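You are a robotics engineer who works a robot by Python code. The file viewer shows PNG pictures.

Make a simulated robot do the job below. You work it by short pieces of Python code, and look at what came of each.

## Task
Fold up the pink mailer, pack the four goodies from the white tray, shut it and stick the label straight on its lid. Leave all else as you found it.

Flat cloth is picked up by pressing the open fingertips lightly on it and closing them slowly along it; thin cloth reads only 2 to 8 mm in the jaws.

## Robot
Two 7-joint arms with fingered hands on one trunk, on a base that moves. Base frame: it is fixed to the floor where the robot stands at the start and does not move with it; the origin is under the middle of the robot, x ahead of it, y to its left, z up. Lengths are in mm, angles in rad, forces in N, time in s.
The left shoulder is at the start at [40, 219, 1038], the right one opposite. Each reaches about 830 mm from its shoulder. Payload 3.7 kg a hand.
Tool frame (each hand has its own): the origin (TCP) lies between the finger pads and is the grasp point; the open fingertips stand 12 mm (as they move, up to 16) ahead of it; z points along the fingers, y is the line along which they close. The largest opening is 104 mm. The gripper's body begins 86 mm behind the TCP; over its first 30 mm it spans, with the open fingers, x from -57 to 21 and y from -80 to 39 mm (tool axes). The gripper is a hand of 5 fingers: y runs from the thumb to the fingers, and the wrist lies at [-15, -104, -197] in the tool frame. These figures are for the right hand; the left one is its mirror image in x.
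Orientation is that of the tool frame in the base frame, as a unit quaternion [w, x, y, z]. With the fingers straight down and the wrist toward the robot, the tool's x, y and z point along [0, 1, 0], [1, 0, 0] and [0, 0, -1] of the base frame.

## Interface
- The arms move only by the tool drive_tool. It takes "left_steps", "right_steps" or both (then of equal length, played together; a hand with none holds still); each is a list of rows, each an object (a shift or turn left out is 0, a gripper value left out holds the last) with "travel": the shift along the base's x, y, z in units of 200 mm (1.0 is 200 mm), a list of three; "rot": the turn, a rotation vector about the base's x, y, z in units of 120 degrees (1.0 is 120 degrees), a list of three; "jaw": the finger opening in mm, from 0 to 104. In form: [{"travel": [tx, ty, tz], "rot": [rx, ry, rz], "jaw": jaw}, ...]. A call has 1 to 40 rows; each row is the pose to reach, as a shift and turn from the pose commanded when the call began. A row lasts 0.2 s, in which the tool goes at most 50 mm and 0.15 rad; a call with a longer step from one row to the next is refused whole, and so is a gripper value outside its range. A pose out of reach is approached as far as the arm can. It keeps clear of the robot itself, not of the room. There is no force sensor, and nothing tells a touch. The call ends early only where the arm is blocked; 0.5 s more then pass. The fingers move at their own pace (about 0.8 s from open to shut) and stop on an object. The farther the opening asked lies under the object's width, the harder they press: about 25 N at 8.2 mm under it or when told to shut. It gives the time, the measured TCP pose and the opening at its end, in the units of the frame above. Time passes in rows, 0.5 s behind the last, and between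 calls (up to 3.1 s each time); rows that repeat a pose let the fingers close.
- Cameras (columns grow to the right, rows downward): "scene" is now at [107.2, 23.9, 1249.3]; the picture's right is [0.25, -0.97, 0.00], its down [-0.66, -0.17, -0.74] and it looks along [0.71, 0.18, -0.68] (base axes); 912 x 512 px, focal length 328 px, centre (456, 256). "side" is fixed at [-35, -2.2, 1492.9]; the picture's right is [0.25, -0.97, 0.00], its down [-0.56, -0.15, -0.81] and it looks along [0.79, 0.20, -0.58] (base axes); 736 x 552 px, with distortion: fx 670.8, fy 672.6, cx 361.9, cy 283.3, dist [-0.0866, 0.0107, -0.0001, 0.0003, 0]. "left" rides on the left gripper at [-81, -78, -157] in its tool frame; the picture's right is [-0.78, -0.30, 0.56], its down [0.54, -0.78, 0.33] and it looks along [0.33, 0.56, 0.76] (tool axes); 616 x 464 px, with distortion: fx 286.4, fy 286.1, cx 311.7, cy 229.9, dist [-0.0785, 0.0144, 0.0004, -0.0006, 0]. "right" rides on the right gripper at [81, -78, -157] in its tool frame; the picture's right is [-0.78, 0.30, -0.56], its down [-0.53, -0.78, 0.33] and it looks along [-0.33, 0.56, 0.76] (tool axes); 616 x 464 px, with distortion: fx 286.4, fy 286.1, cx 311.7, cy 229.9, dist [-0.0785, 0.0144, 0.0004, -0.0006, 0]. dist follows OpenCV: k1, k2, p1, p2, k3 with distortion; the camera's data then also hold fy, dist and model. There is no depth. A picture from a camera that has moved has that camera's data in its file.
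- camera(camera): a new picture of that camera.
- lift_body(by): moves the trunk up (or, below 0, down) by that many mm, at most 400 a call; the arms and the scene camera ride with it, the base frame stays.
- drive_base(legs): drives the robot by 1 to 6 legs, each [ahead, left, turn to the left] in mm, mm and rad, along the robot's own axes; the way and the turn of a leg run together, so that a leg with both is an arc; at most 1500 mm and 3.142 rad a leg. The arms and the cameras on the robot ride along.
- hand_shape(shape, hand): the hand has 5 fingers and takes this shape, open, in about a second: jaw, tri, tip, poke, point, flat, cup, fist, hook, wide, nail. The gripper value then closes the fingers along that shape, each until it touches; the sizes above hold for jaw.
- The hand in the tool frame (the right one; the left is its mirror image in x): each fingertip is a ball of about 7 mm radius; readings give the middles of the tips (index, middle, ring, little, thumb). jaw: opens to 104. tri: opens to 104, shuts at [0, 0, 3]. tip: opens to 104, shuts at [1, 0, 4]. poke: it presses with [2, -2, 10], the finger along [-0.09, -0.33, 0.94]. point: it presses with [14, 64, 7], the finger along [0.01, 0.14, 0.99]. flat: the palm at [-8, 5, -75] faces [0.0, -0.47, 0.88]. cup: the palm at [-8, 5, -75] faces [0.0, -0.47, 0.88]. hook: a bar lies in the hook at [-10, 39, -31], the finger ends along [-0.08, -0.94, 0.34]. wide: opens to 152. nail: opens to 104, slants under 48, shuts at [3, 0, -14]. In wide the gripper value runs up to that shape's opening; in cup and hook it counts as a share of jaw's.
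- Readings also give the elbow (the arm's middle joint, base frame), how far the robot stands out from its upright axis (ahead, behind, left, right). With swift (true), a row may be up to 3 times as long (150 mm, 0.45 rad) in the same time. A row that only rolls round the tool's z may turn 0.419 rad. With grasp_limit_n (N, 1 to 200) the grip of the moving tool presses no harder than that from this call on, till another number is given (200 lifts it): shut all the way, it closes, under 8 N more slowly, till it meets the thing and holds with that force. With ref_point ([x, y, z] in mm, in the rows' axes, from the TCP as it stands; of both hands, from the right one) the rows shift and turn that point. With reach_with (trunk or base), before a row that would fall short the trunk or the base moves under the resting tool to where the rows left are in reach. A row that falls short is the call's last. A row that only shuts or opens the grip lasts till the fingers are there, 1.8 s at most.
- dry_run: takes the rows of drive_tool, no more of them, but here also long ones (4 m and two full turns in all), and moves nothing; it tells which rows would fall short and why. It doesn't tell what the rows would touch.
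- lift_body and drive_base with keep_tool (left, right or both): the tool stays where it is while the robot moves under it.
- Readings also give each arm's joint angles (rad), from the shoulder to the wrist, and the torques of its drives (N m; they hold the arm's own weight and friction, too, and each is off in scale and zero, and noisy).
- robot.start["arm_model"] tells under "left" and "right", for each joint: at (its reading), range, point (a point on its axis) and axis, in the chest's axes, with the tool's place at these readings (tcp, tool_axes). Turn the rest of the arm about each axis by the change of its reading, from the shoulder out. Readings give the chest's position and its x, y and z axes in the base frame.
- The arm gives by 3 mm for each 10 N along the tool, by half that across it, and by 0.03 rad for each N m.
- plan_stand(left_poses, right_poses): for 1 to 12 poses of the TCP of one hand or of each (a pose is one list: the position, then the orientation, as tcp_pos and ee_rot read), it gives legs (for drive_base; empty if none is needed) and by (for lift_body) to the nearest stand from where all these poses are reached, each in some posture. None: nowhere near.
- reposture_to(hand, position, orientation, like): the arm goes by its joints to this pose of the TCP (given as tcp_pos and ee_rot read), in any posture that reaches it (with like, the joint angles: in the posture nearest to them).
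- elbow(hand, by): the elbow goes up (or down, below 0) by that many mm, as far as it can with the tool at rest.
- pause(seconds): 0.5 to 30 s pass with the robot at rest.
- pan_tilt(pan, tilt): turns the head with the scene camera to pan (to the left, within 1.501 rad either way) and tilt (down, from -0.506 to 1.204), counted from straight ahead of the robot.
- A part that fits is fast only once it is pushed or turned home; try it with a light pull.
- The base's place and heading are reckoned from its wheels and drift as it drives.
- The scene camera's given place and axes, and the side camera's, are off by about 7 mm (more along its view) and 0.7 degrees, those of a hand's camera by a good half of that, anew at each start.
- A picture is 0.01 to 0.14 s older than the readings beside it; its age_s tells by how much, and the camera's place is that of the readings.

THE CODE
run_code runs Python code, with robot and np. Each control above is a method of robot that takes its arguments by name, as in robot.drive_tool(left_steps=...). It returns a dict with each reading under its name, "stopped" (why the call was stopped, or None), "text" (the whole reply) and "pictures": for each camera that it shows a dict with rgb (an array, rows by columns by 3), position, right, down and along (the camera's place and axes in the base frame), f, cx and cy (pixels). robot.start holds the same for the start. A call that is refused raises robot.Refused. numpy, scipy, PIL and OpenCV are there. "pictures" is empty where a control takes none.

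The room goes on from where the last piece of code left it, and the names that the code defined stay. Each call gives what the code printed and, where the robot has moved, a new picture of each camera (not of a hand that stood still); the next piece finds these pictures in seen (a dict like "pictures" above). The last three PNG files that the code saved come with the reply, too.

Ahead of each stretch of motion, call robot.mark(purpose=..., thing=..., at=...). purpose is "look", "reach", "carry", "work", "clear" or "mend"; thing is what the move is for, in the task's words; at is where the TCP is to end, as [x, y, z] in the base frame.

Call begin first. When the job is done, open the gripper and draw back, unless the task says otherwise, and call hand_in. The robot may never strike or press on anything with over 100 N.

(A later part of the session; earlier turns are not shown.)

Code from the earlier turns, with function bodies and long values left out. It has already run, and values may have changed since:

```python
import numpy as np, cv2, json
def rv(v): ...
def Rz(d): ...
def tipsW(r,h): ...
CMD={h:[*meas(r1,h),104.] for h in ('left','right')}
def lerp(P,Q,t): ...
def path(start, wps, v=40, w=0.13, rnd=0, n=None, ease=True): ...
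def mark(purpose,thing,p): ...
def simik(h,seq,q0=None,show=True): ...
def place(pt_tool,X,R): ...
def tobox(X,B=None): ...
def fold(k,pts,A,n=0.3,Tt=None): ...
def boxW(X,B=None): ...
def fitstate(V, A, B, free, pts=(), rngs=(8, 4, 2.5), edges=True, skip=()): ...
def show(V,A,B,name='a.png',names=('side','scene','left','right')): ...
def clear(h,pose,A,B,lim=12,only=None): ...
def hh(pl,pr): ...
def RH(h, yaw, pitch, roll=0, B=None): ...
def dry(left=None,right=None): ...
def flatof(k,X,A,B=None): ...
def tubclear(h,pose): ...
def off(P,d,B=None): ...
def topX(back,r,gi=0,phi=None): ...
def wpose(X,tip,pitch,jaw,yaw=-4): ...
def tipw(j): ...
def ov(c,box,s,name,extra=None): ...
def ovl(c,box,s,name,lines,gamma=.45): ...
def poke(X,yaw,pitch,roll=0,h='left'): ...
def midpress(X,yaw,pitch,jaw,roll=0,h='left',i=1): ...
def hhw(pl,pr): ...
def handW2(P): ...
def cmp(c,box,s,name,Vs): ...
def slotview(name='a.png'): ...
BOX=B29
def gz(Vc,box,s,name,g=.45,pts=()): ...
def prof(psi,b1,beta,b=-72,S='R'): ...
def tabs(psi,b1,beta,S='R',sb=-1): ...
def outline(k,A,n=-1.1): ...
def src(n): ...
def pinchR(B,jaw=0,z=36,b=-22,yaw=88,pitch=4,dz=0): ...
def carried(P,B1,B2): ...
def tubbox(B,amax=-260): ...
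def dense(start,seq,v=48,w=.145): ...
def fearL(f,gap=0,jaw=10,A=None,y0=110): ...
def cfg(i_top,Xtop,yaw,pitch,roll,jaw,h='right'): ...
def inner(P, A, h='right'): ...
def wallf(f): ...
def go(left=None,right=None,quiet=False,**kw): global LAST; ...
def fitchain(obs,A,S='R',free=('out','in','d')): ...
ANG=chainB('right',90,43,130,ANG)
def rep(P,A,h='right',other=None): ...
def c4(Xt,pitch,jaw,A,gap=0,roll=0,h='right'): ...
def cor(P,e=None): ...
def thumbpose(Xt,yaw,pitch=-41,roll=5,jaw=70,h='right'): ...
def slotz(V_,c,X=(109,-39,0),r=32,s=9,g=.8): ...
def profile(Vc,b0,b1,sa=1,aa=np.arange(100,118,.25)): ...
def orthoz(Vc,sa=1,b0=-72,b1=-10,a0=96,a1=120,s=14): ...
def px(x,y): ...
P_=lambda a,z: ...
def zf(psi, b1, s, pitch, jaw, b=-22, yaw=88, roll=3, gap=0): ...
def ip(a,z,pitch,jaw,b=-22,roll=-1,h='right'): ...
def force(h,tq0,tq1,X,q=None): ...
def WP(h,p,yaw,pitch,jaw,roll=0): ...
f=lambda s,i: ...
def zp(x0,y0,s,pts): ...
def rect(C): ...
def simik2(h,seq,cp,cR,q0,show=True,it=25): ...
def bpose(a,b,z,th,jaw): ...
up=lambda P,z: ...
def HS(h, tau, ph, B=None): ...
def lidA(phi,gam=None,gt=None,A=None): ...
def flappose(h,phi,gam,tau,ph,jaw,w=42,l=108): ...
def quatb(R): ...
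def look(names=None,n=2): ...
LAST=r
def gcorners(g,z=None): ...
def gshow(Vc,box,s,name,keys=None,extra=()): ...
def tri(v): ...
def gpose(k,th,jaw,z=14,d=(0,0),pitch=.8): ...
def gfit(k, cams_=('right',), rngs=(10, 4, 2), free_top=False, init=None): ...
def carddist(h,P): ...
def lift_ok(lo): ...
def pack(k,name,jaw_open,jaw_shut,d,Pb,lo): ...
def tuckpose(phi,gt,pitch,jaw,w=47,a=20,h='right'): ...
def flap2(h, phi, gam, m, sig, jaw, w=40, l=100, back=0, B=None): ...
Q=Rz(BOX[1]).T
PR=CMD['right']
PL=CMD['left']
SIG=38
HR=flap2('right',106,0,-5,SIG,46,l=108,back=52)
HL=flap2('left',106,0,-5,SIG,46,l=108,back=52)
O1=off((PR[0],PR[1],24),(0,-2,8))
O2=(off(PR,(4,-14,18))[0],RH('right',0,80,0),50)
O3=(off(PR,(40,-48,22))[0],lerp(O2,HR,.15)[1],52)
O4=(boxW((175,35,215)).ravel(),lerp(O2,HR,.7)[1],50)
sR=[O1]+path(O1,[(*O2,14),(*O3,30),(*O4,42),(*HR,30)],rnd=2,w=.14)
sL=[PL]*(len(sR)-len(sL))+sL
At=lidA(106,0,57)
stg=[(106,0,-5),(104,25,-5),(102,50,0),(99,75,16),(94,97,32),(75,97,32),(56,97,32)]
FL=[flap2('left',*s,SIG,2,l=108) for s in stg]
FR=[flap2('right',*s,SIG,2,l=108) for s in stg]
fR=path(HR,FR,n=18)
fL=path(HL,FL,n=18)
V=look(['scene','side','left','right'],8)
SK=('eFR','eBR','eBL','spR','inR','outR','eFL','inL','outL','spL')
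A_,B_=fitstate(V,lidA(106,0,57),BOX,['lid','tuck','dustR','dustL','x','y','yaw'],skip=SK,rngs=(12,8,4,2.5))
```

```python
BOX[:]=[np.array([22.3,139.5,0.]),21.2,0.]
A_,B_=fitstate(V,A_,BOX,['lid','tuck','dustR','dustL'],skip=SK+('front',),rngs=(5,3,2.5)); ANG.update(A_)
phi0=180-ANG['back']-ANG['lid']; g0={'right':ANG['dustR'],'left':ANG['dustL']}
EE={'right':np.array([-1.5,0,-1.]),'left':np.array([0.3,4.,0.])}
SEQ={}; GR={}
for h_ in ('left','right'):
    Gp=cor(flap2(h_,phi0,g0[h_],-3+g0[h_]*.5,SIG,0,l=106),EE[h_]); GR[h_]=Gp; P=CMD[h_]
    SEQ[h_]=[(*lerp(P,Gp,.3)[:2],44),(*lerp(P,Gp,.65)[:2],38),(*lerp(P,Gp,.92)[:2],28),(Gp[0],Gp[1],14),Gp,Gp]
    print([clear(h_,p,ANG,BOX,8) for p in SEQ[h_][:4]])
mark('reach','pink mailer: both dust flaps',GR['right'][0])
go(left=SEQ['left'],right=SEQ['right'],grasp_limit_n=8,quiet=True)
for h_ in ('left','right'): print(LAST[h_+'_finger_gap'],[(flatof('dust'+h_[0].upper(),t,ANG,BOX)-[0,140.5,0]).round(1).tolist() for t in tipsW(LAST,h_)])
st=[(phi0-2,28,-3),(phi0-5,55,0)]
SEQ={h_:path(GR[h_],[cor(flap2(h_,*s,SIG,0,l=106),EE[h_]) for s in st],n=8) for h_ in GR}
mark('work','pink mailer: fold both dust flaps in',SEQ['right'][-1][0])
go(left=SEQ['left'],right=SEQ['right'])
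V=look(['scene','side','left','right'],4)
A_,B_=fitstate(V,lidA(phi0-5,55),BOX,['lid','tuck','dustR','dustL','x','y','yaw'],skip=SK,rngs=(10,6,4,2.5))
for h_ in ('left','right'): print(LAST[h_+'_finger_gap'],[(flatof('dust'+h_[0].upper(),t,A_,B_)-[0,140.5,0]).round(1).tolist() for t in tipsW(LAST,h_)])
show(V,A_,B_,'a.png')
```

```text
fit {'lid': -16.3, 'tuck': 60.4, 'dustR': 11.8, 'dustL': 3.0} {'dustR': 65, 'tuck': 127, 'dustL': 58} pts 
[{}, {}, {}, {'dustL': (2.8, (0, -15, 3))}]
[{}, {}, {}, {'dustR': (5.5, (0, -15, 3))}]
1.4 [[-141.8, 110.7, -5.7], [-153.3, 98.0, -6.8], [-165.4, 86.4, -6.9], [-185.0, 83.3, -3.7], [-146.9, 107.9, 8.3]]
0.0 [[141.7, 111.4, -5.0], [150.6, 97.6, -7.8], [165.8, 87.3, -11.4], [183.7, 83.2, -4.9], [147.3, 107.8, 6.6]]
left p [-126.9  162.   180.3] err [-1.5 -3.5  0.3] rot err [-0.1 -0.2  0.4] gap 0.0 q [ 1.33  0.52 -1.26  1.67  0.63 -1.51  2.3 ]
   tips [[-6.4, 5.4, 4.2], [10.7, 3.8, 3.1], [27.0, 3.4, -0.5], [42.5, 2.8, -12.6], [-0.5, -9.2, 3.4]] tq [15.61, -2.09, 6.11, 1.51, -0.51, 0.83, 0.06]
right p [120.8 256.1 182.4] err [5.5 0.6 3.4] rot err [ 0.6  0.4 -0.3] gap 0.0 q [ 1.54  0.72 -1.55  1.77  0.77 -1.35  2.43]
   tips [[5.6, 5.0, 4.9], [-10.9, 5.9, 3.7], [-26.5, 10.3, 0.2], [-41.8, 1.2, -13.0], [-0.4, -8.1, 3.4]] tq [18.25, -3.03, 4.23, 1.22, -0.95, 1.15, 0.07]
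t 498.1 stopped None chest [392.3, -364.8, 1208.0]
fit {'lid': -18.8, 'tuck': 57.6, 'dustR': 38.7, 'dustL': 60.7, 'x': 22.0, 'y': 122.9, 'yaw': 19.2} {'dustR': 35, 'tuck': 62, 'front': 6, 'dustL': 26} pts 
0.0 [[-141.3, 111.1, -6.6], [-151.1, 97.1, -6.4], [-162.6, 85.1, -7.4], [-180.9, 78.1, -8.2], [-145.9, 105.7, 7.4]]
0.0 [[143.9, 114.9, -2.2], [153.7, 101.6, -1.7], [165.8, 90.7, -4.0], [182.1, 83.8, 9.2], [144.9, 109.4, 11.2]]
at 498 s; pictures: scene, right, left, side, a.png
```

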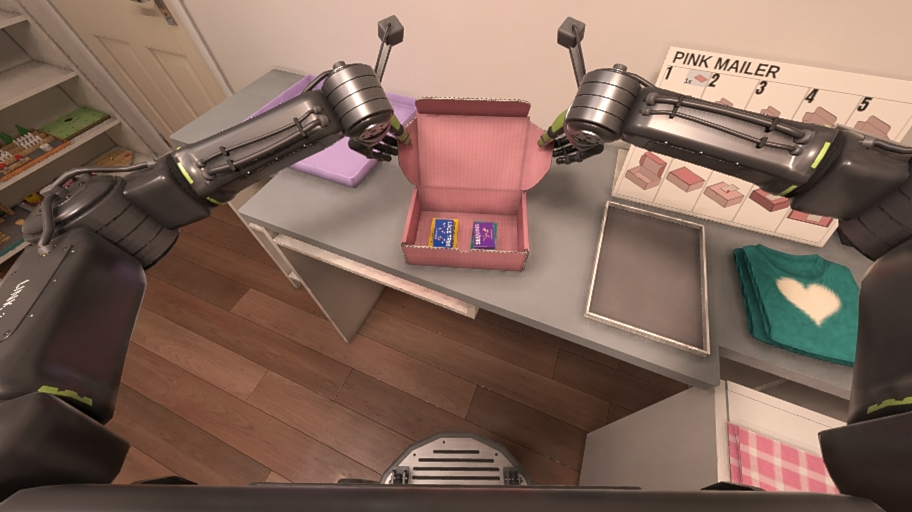

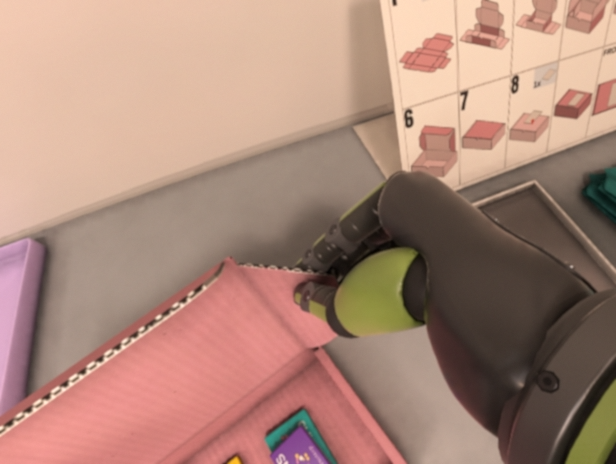

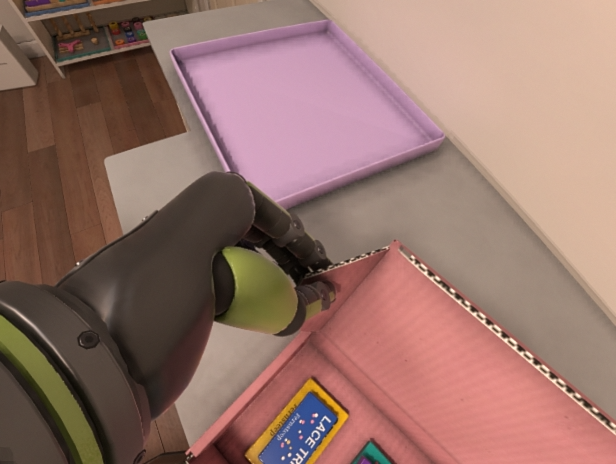

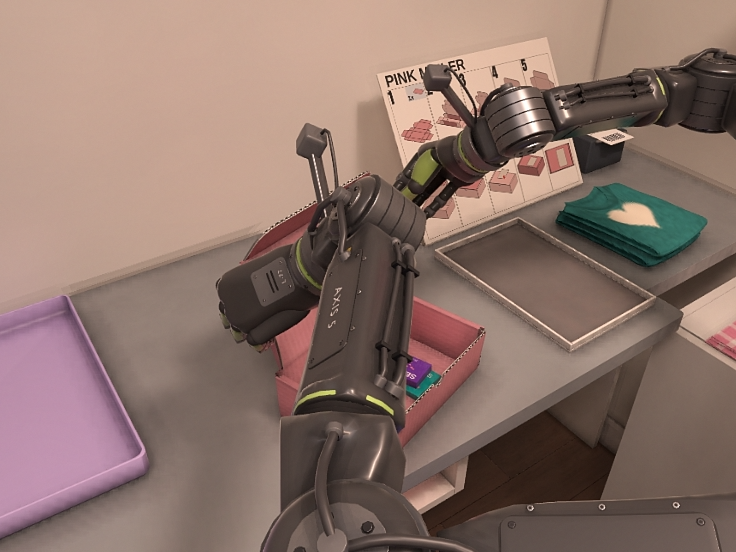

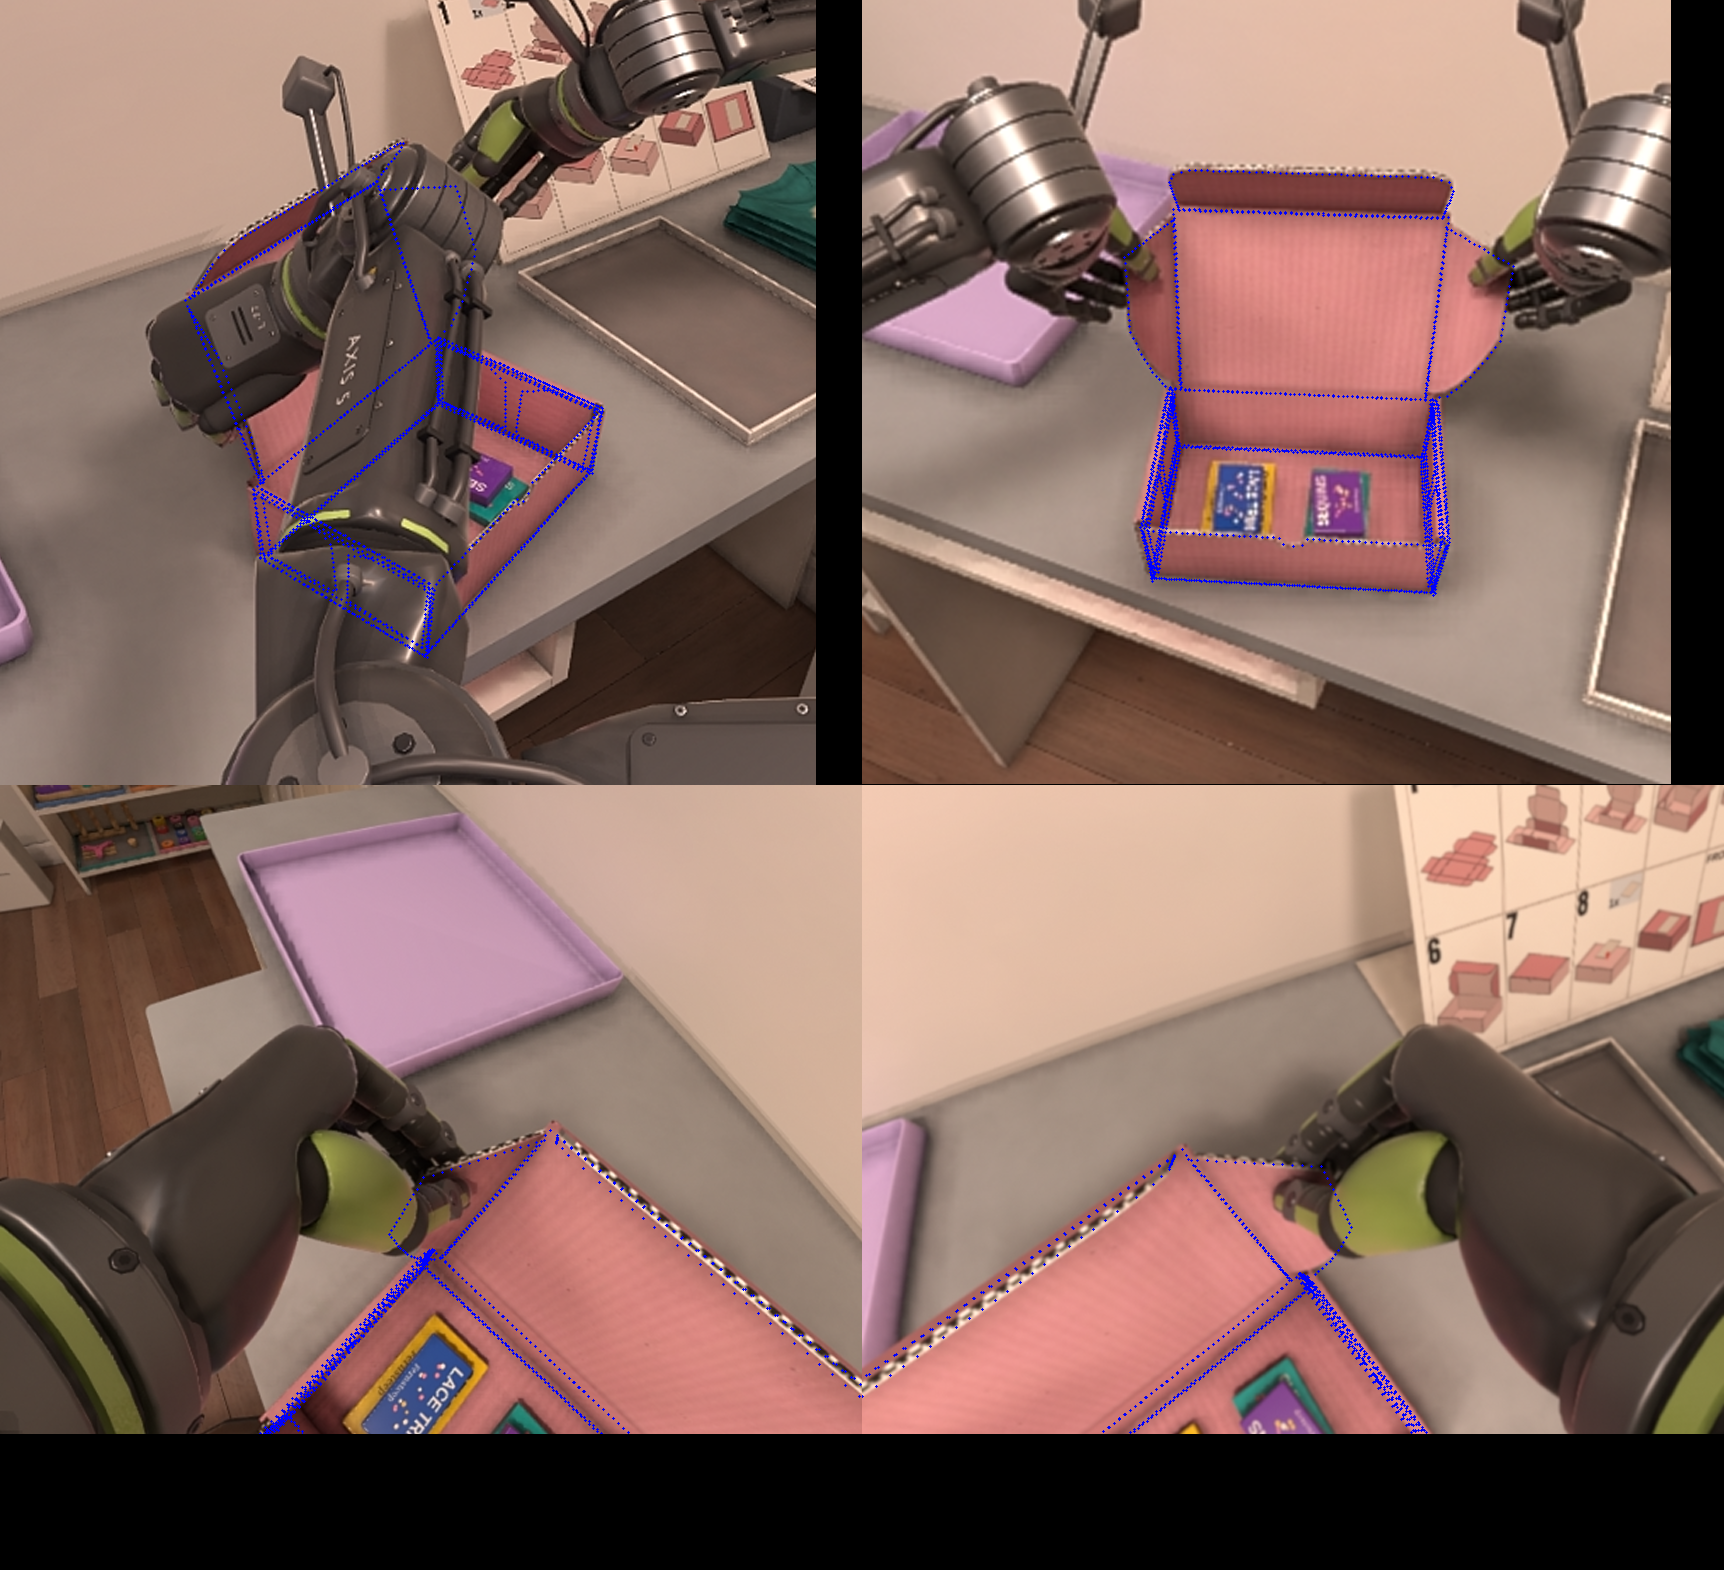

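```python
ANG.update(A_); BOX[:]=B_
EE={'right':np.array([-3.,0,-6.]),'left':np.array([1.,3.5,-4.])}; LL={'right':110,'left':108.5}
BOX[:]=[np.array([22.,124.,0.]),20.,0.]
st=[(109,66,6),(105,83,19),(100,100,33)]
st2=[(78,100,33),(56,100,33)]
SEQ={h_:path(CMD[h_],[cor(flap2(h_,*s,SIG,0,l=LL[h_]),EE[h_]) for s in st],n=7) for h_ in GR}
SEQ2={h_:path(SEQ[h_][-1],[cor(flap2(h_,*s,SIG,0,l=LL[h_]),EE[h_]) for s in st2],n=9) for h_ in GR}
print([round(hh(a,b)) for a,b in zip(SEQ['left']+SEQ2['left'],SEQ['right']+SEQ2['right'])])
print([tobox(p[0]).round(0).tolist() for p in [CMD['right']]+SEQ['right']])
dry(left=SEQ['left']+SEQ2['left'],right=SEQ['right']+SEQ2['right'])
for h_ in GR: o=simik(h_,SEQ[h_]+SEQ2[h_])
mark('work','pink mailer: fold both dust flaps in',SEQ['right'][-1][0])
go(left=SEQ['left'],right=SEQ['right'])
V=look(['scene','side','left','right'],4)
A_,B_=fitstate(V,lidA(102,96),BOX,['lid','tuck','dustR','dustL','x','y','yaw'],skip=SK,rngs=(10,6,4,2.5))
for h_ in ('left','right'): print(LAST[h_+'_finger_gap'],[(flatof('dust'+h_[0].upper(),t,A_,B_)-[0,140.5,0]).round(1).tolist() for t in tipsW(LAST,h_)])
show(V,A_,B_,'a.png')
```

```text
[159, 141, 121, 103, 91, 80, 74, 74, 74, 74, 74, 74, 74, 74, 74, 74]
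[[133.0, 92.0, 179.0], [129.0, 89.0, 179.0], [123.0, 82.0, 179.0], [117.0, 76.0, 179.0], [111.0, 70.0, 180.0], [105.0, 65.0, 179.0], [100.0, 60.0, 178.0], [97.0, 58.0, 178.0]]
16 rows: every row is in reach
left max err 0.0 0.000 min margin 0.20 at row 7 [ 1.04  0.34 -0.97  1.8   0.31 -1.81  2.62] end [ 0.04  0.07 -0.57  1.99 -0.99 -0.9   2.61]
right max err 0.0 0.000 min margin 0.18 at row 8 [ 0.97  0.47 -1.    1.97  0.23 -1.82  2.74] end [ 0.01  0.12 -0.54  2.05 -1.02 -0.96  2.65]
left p [-94.8 142.5 180. ] err [-4.6 -4.   1.5] rot err [-0.7  0.6  0.9] gap 3.6 q [ 1.28  0.42 -1.22  1.75  0.58 -1.75  2.8 ]
   tips [[-6.4, 5.4, 4.2], [11.3, 7.1, 4.1], [28.1, 3.0, -0.4], [42.5, 2.8, -12.6], [-0.1, -13.0, 3.3]] tq [13.56, -4.77, 5.23, 3.21, 0.21, 1.92, -0.03]
right p [ 99.4 214.6 182.5] err [6.  3.  4.5] rot err [ 0.8 -0.6 -0.7] gap 0.0 q [ 1.49  0.58 -1.49  1.84  0.76 -1.65  3.01]
   tips [[5.6, 5.0, 4.9], [-10.5, 6.6, 4.0], [-27.0, 8.6, 0.8], [-41.8, 1.2, -13.0], [0.6, -10.7, 4.7]] tq [16.29, -5.18, 3.72, 1.64, -0.28, 1.98, -0.05]
t 500.0 stopped None chest [391.4, -364.3, 1206.1]
fit {'lid': -53.1, 'tuck': 44.5, 'dustR': 46.7, 'dustL': 96.0, 'x': 21.4, 'y': 122.8, 'yaw': 19.4} {'front': 21, 'tuck': 6, 'dustR': 12} pts 
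3.6 [[-205.8, 50.3, -13.5], [-202.4, 33.0, -12.7], [-205.9, 15.9, -9.1], [-214.2, -0.5, -13.0], [-214.9, 44.8, 2.8]]
0.0 [[180.0, 54.1, 68.0], [178.2, 38.2, 66.0], [178.6, 21.4, 64.2], [186.1, 4.4, 74.9], [174.3, 49.4, 82.7]]
at 500 s; pictures: scene, right, left, side, a.png
```

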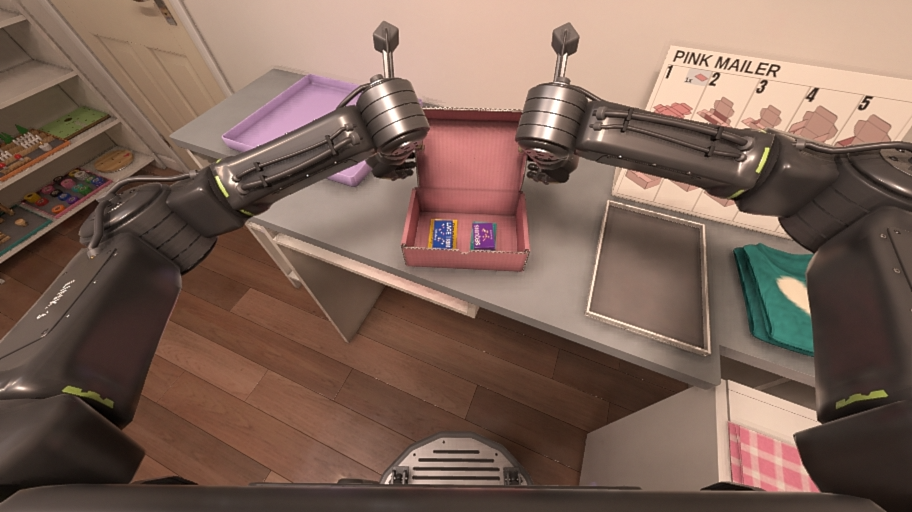

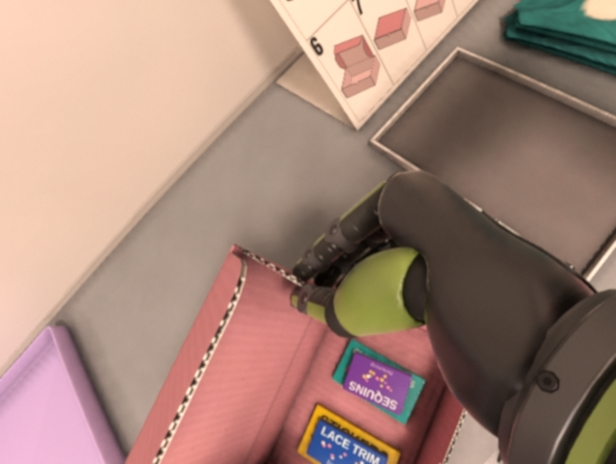

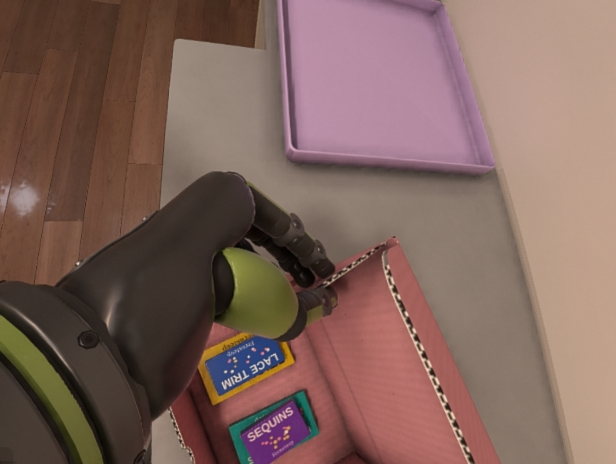

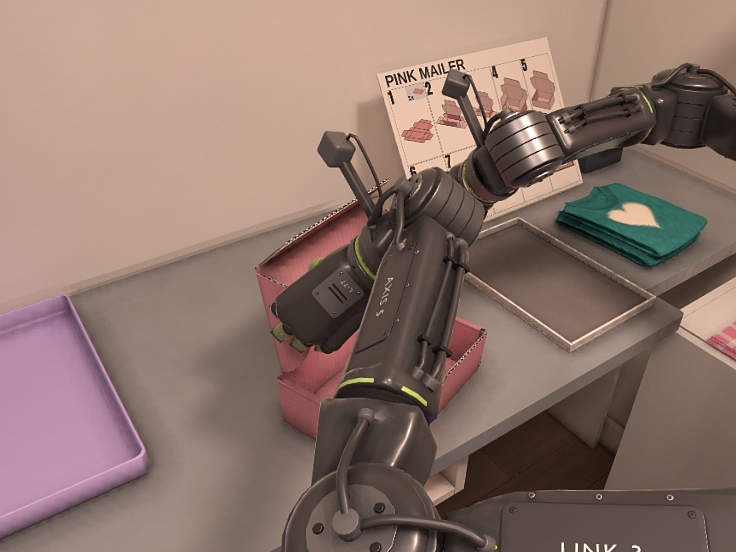

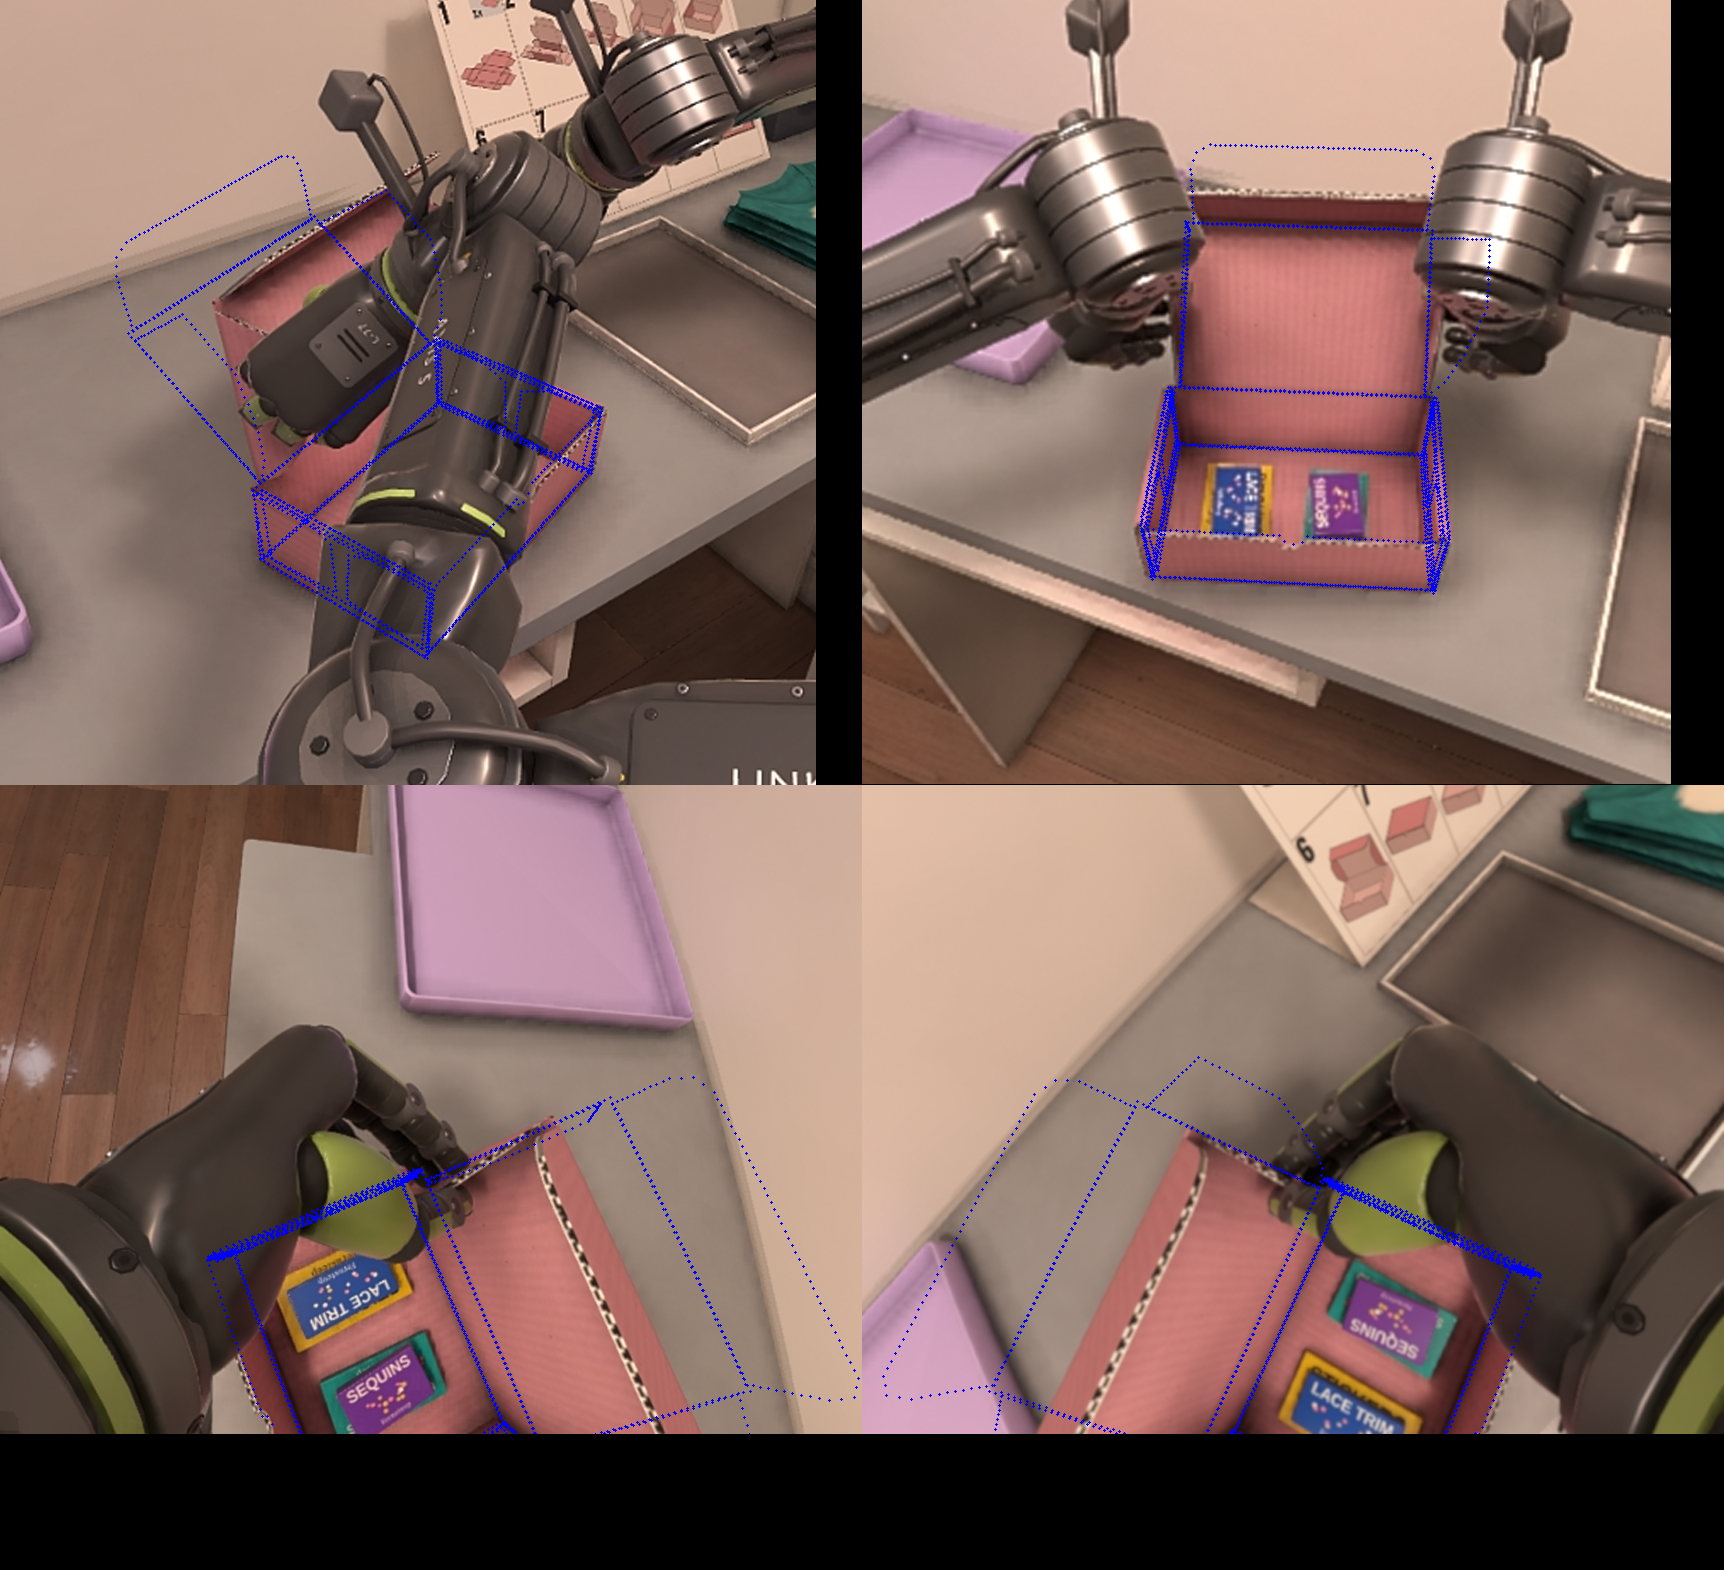

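```python
BOX[:]=[np.array([21.6,122.8,0.]),19.4,0.]
for h_ in ('left','right'): print(tobox(tipsW(LAST,h_)).round(1).tolist())
Ax=lidA(101,95,60)
pts=[('left','lid',(-104.5,284),(396,238)),('right','lid',(104.5,284),(235,246)),('side','lid',(-104.5,284),(256,267))]
A_,B_=fitstate(V,Ax,BOX,['lid'],pts=pts,edges=False)
for g in (85,90,95,100):
    Ax=lidA(180-86-A_['lid'],g,60); print(g,[[ (flatof('dust'+h_[0].upper(),tipsW(LAST,h_)[i],Ax,BOX)-[0,140.5,0]).round(1).tolist() for i in (0,1,4)] for h_ in ('left','right')])
dry(left=SEQ2['left'],right=SEQ2['right'])
show(V,lidA(180-86-A_['lid'],95,60),BOX,'a.png')
```

```text
[[-107.3, 65.7, 179.6], [-106.8, 53.0, 167.2], [-102.9, 36.9, 160.4], [-105.9, 18.3, 158.8], [-90.1, 57.1, 182.7]]
[[107.0, 69.1, 181.4], [107.2, 57.2, 170.4], [108.7, 43.5, 160.5], [106.2, 22.2, 162.0], [92.3, 61.9, 183.8]]
fit {'lid': -7.4} {} pts [ 0.6  1.5  1.2 -1.4 -1.4  1.8]
85 [[[-139.8, 108.2, 0.1], [-149.8, 93.6, 1.5], [-147.4, 109.6, 18.0]], [[136.9, 110.6, 0.2], [146.4, 97.6, 0.8], [143.0, 111.6, 15.4]]]
90 [[[-139.7, 108.2, -3.0], [-149.8, 93.6, -2.5], [-148.8, 109.6, 14.2]], [[136.8, 110.6, -2.6], [146.3, 97.6, -2.9], [144.3, 111.6, 12.0]]]
95 [[[-139.4, 108.2, -6.0], [-149.5, 93.6, -6.4], [-150.0, 109.6, 10.2]], [[136.5, 110.6, -5.5], [146.0, 97.6, -6.5], [145.2, 111.6, 8.5]]]
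100 [[[-138.8, 108.2, -9.1], [-148.8, 93.6, -10.4], [-150.7, 109.6, 6.2]], [[136.0, 110.6, -8.2], [145.3, 97.6, -10.1], [145.9, 111.6, 4.9]]]
9 rows: every row is in reach
at 500 s; pictures: scene, side, a.png
```

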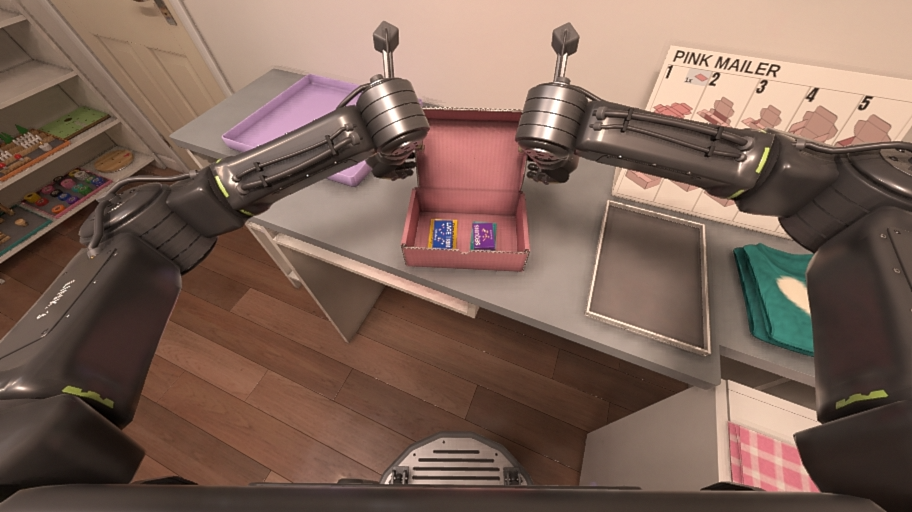

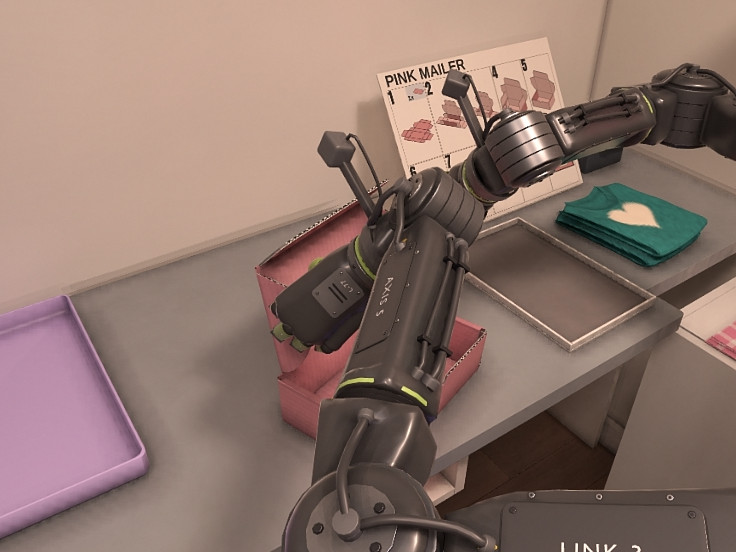

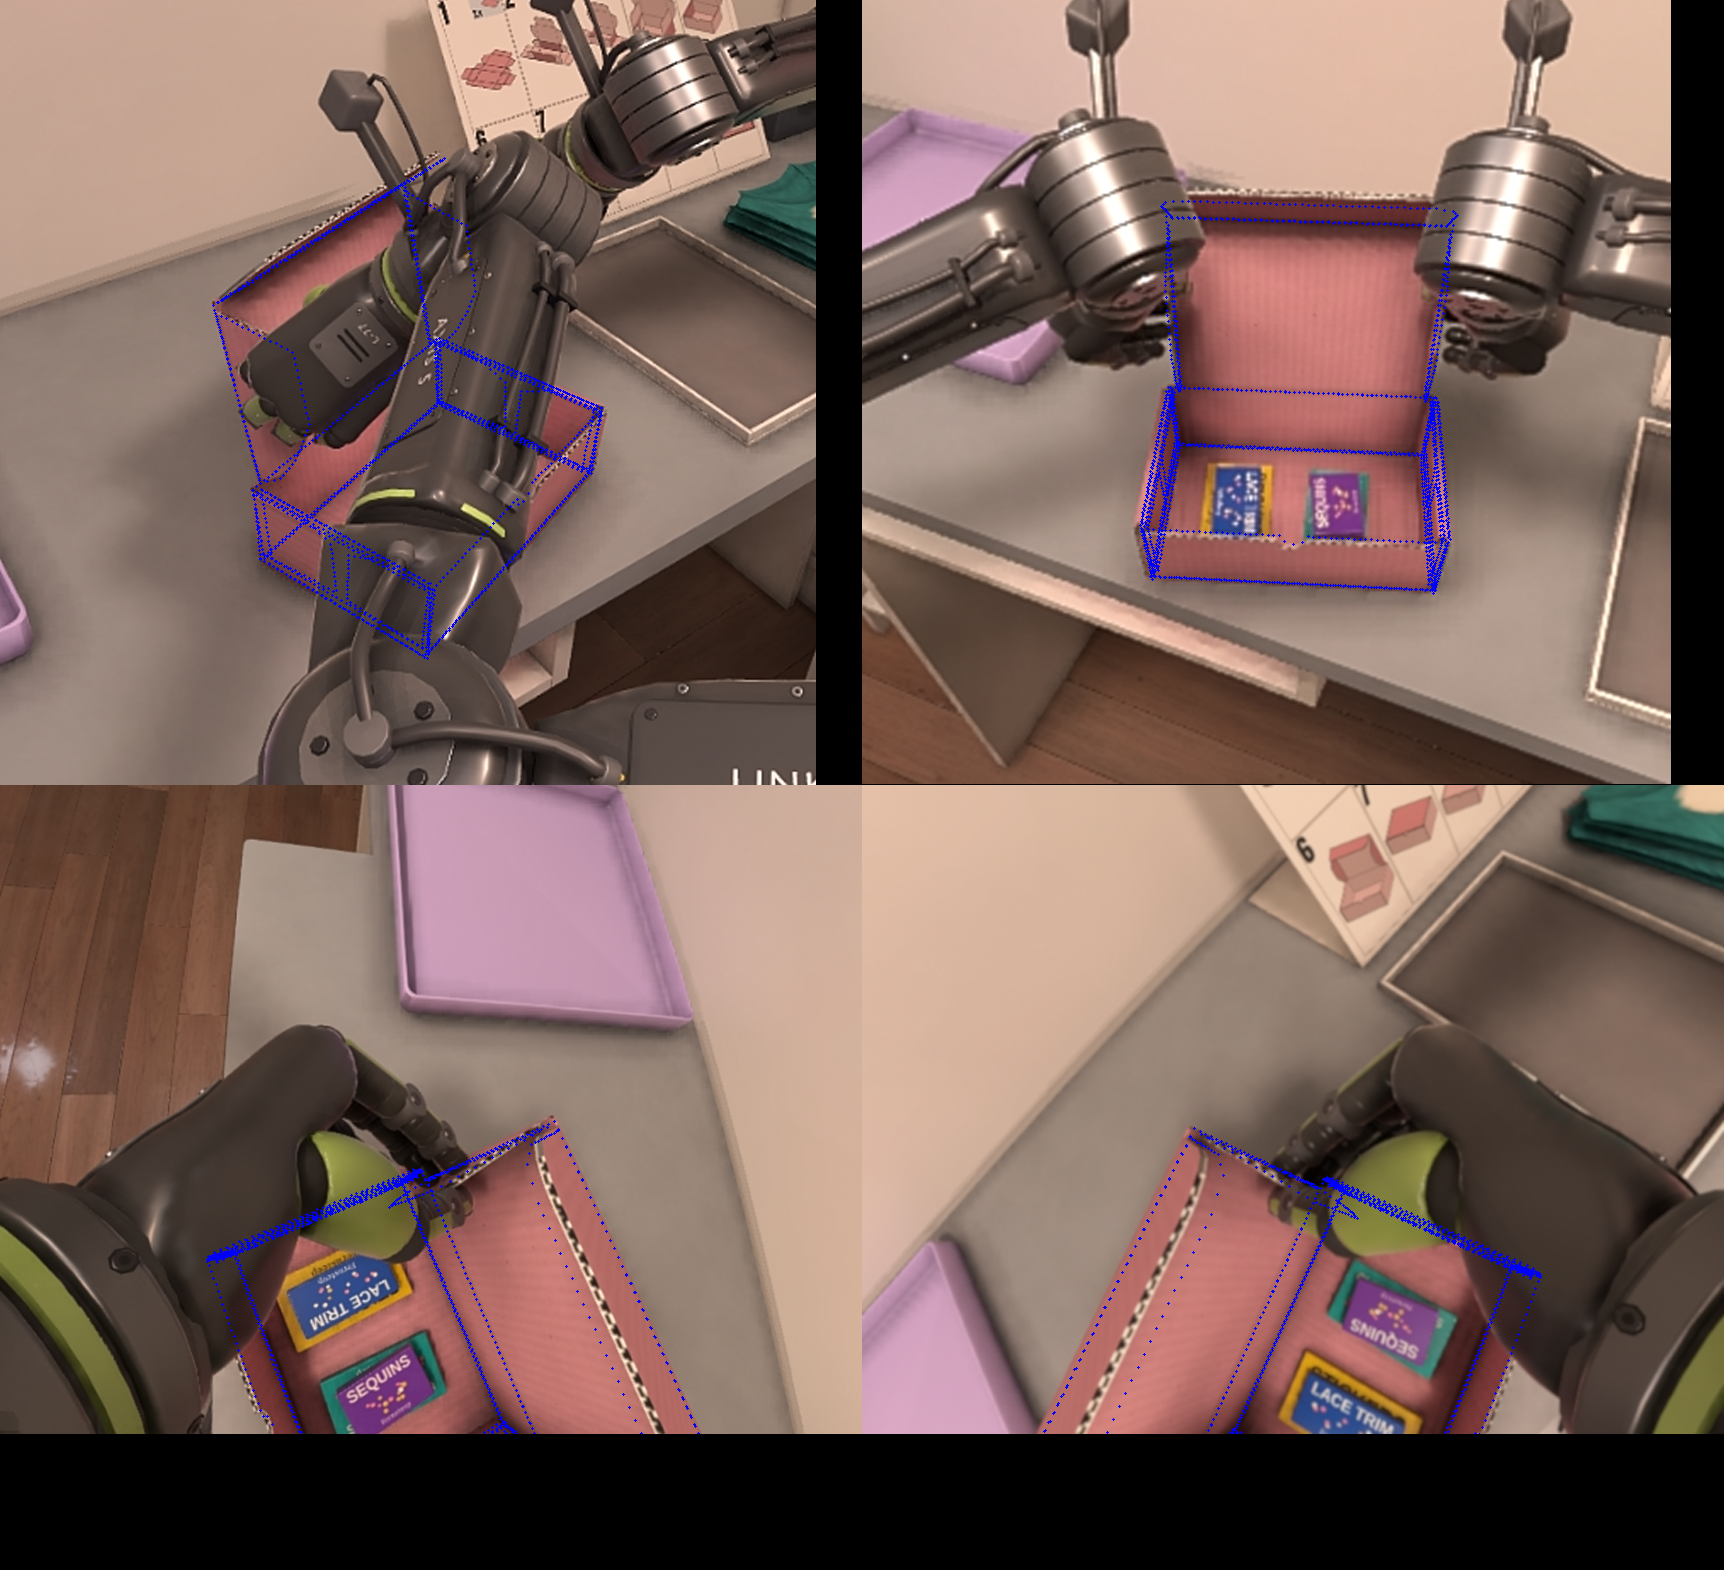

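```python
ANG.update(lid=A_['lid'],tuck=55,dustR=98,dustL=98)
mark('work','pink mailer: lower the lid with the dust flaps inside',SEQ2['right'][-1][0])
go(left=SEQ2['left'],right=SEQ2['right'])
V=look(['scene','side','left','right'],6)
for h_ in ('left','right'): print(tobox(tipsW(LAST,h_)).round(1).tolist())
show(V,lidA(56,98,55),BOX,'a.png')
```

```text
left p [-67.8  70.4 131.3] err [-3.1 -6.   1.1] rot err [ 0.1 -0.1  0.8] gap 1.7 q [ 0.49  0.46 -1.13  2.01 -0.8  -1.42  3.02]
   tips [[-6.3, 6.0, 4.1], [10.4, 7.8, 4.1], [26.6, 5.2, 0.9], [42.5, 2.8, -12.6], [0.5, -12.1, 3.3]] tq [8.47, -2.14, 1.82, 5.66, -0.64, 1.87, -0.07]
right p [125.3 140.2 134.5] err [ 5.9 -0.3  5. ] rot err [ 0.3  0.3 -0.7] gap 0.0 q [ 0.42  0.52 -1.06  2.07 -0.83 -1.46  3.02]
   tips [[7.2, 5.5, 5.1], [-9.1, 8.2, 5.5], [-27.0, 8.6, 0.8], [-41.8, 1.2, -13.0], [1.3, -10.2, 2.6]] tq [9.88, -0.74, 0.6, 4.41, -0.93, 1.94, -0.05]
t 502.2 stopped None chest [390.1, -366.5, 1205.3]
[[-106.3, -13.3, 136.8], [-106.1, -13.5, 120.0], [-103.2, -18.4, 104.3], [-104.6, -32.6, 88.9], [-89.4, -21.5, 132.3]]
[[107.2, -10.7, 140.9], [107.6, -10.1, 124.4], [108.0, -15.2, 106.6], [105.4, -31.6, 92.9], [93.4, -19.8, 137.0]]
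at 502 s; pictures: scene, right, left, side, a.png
```

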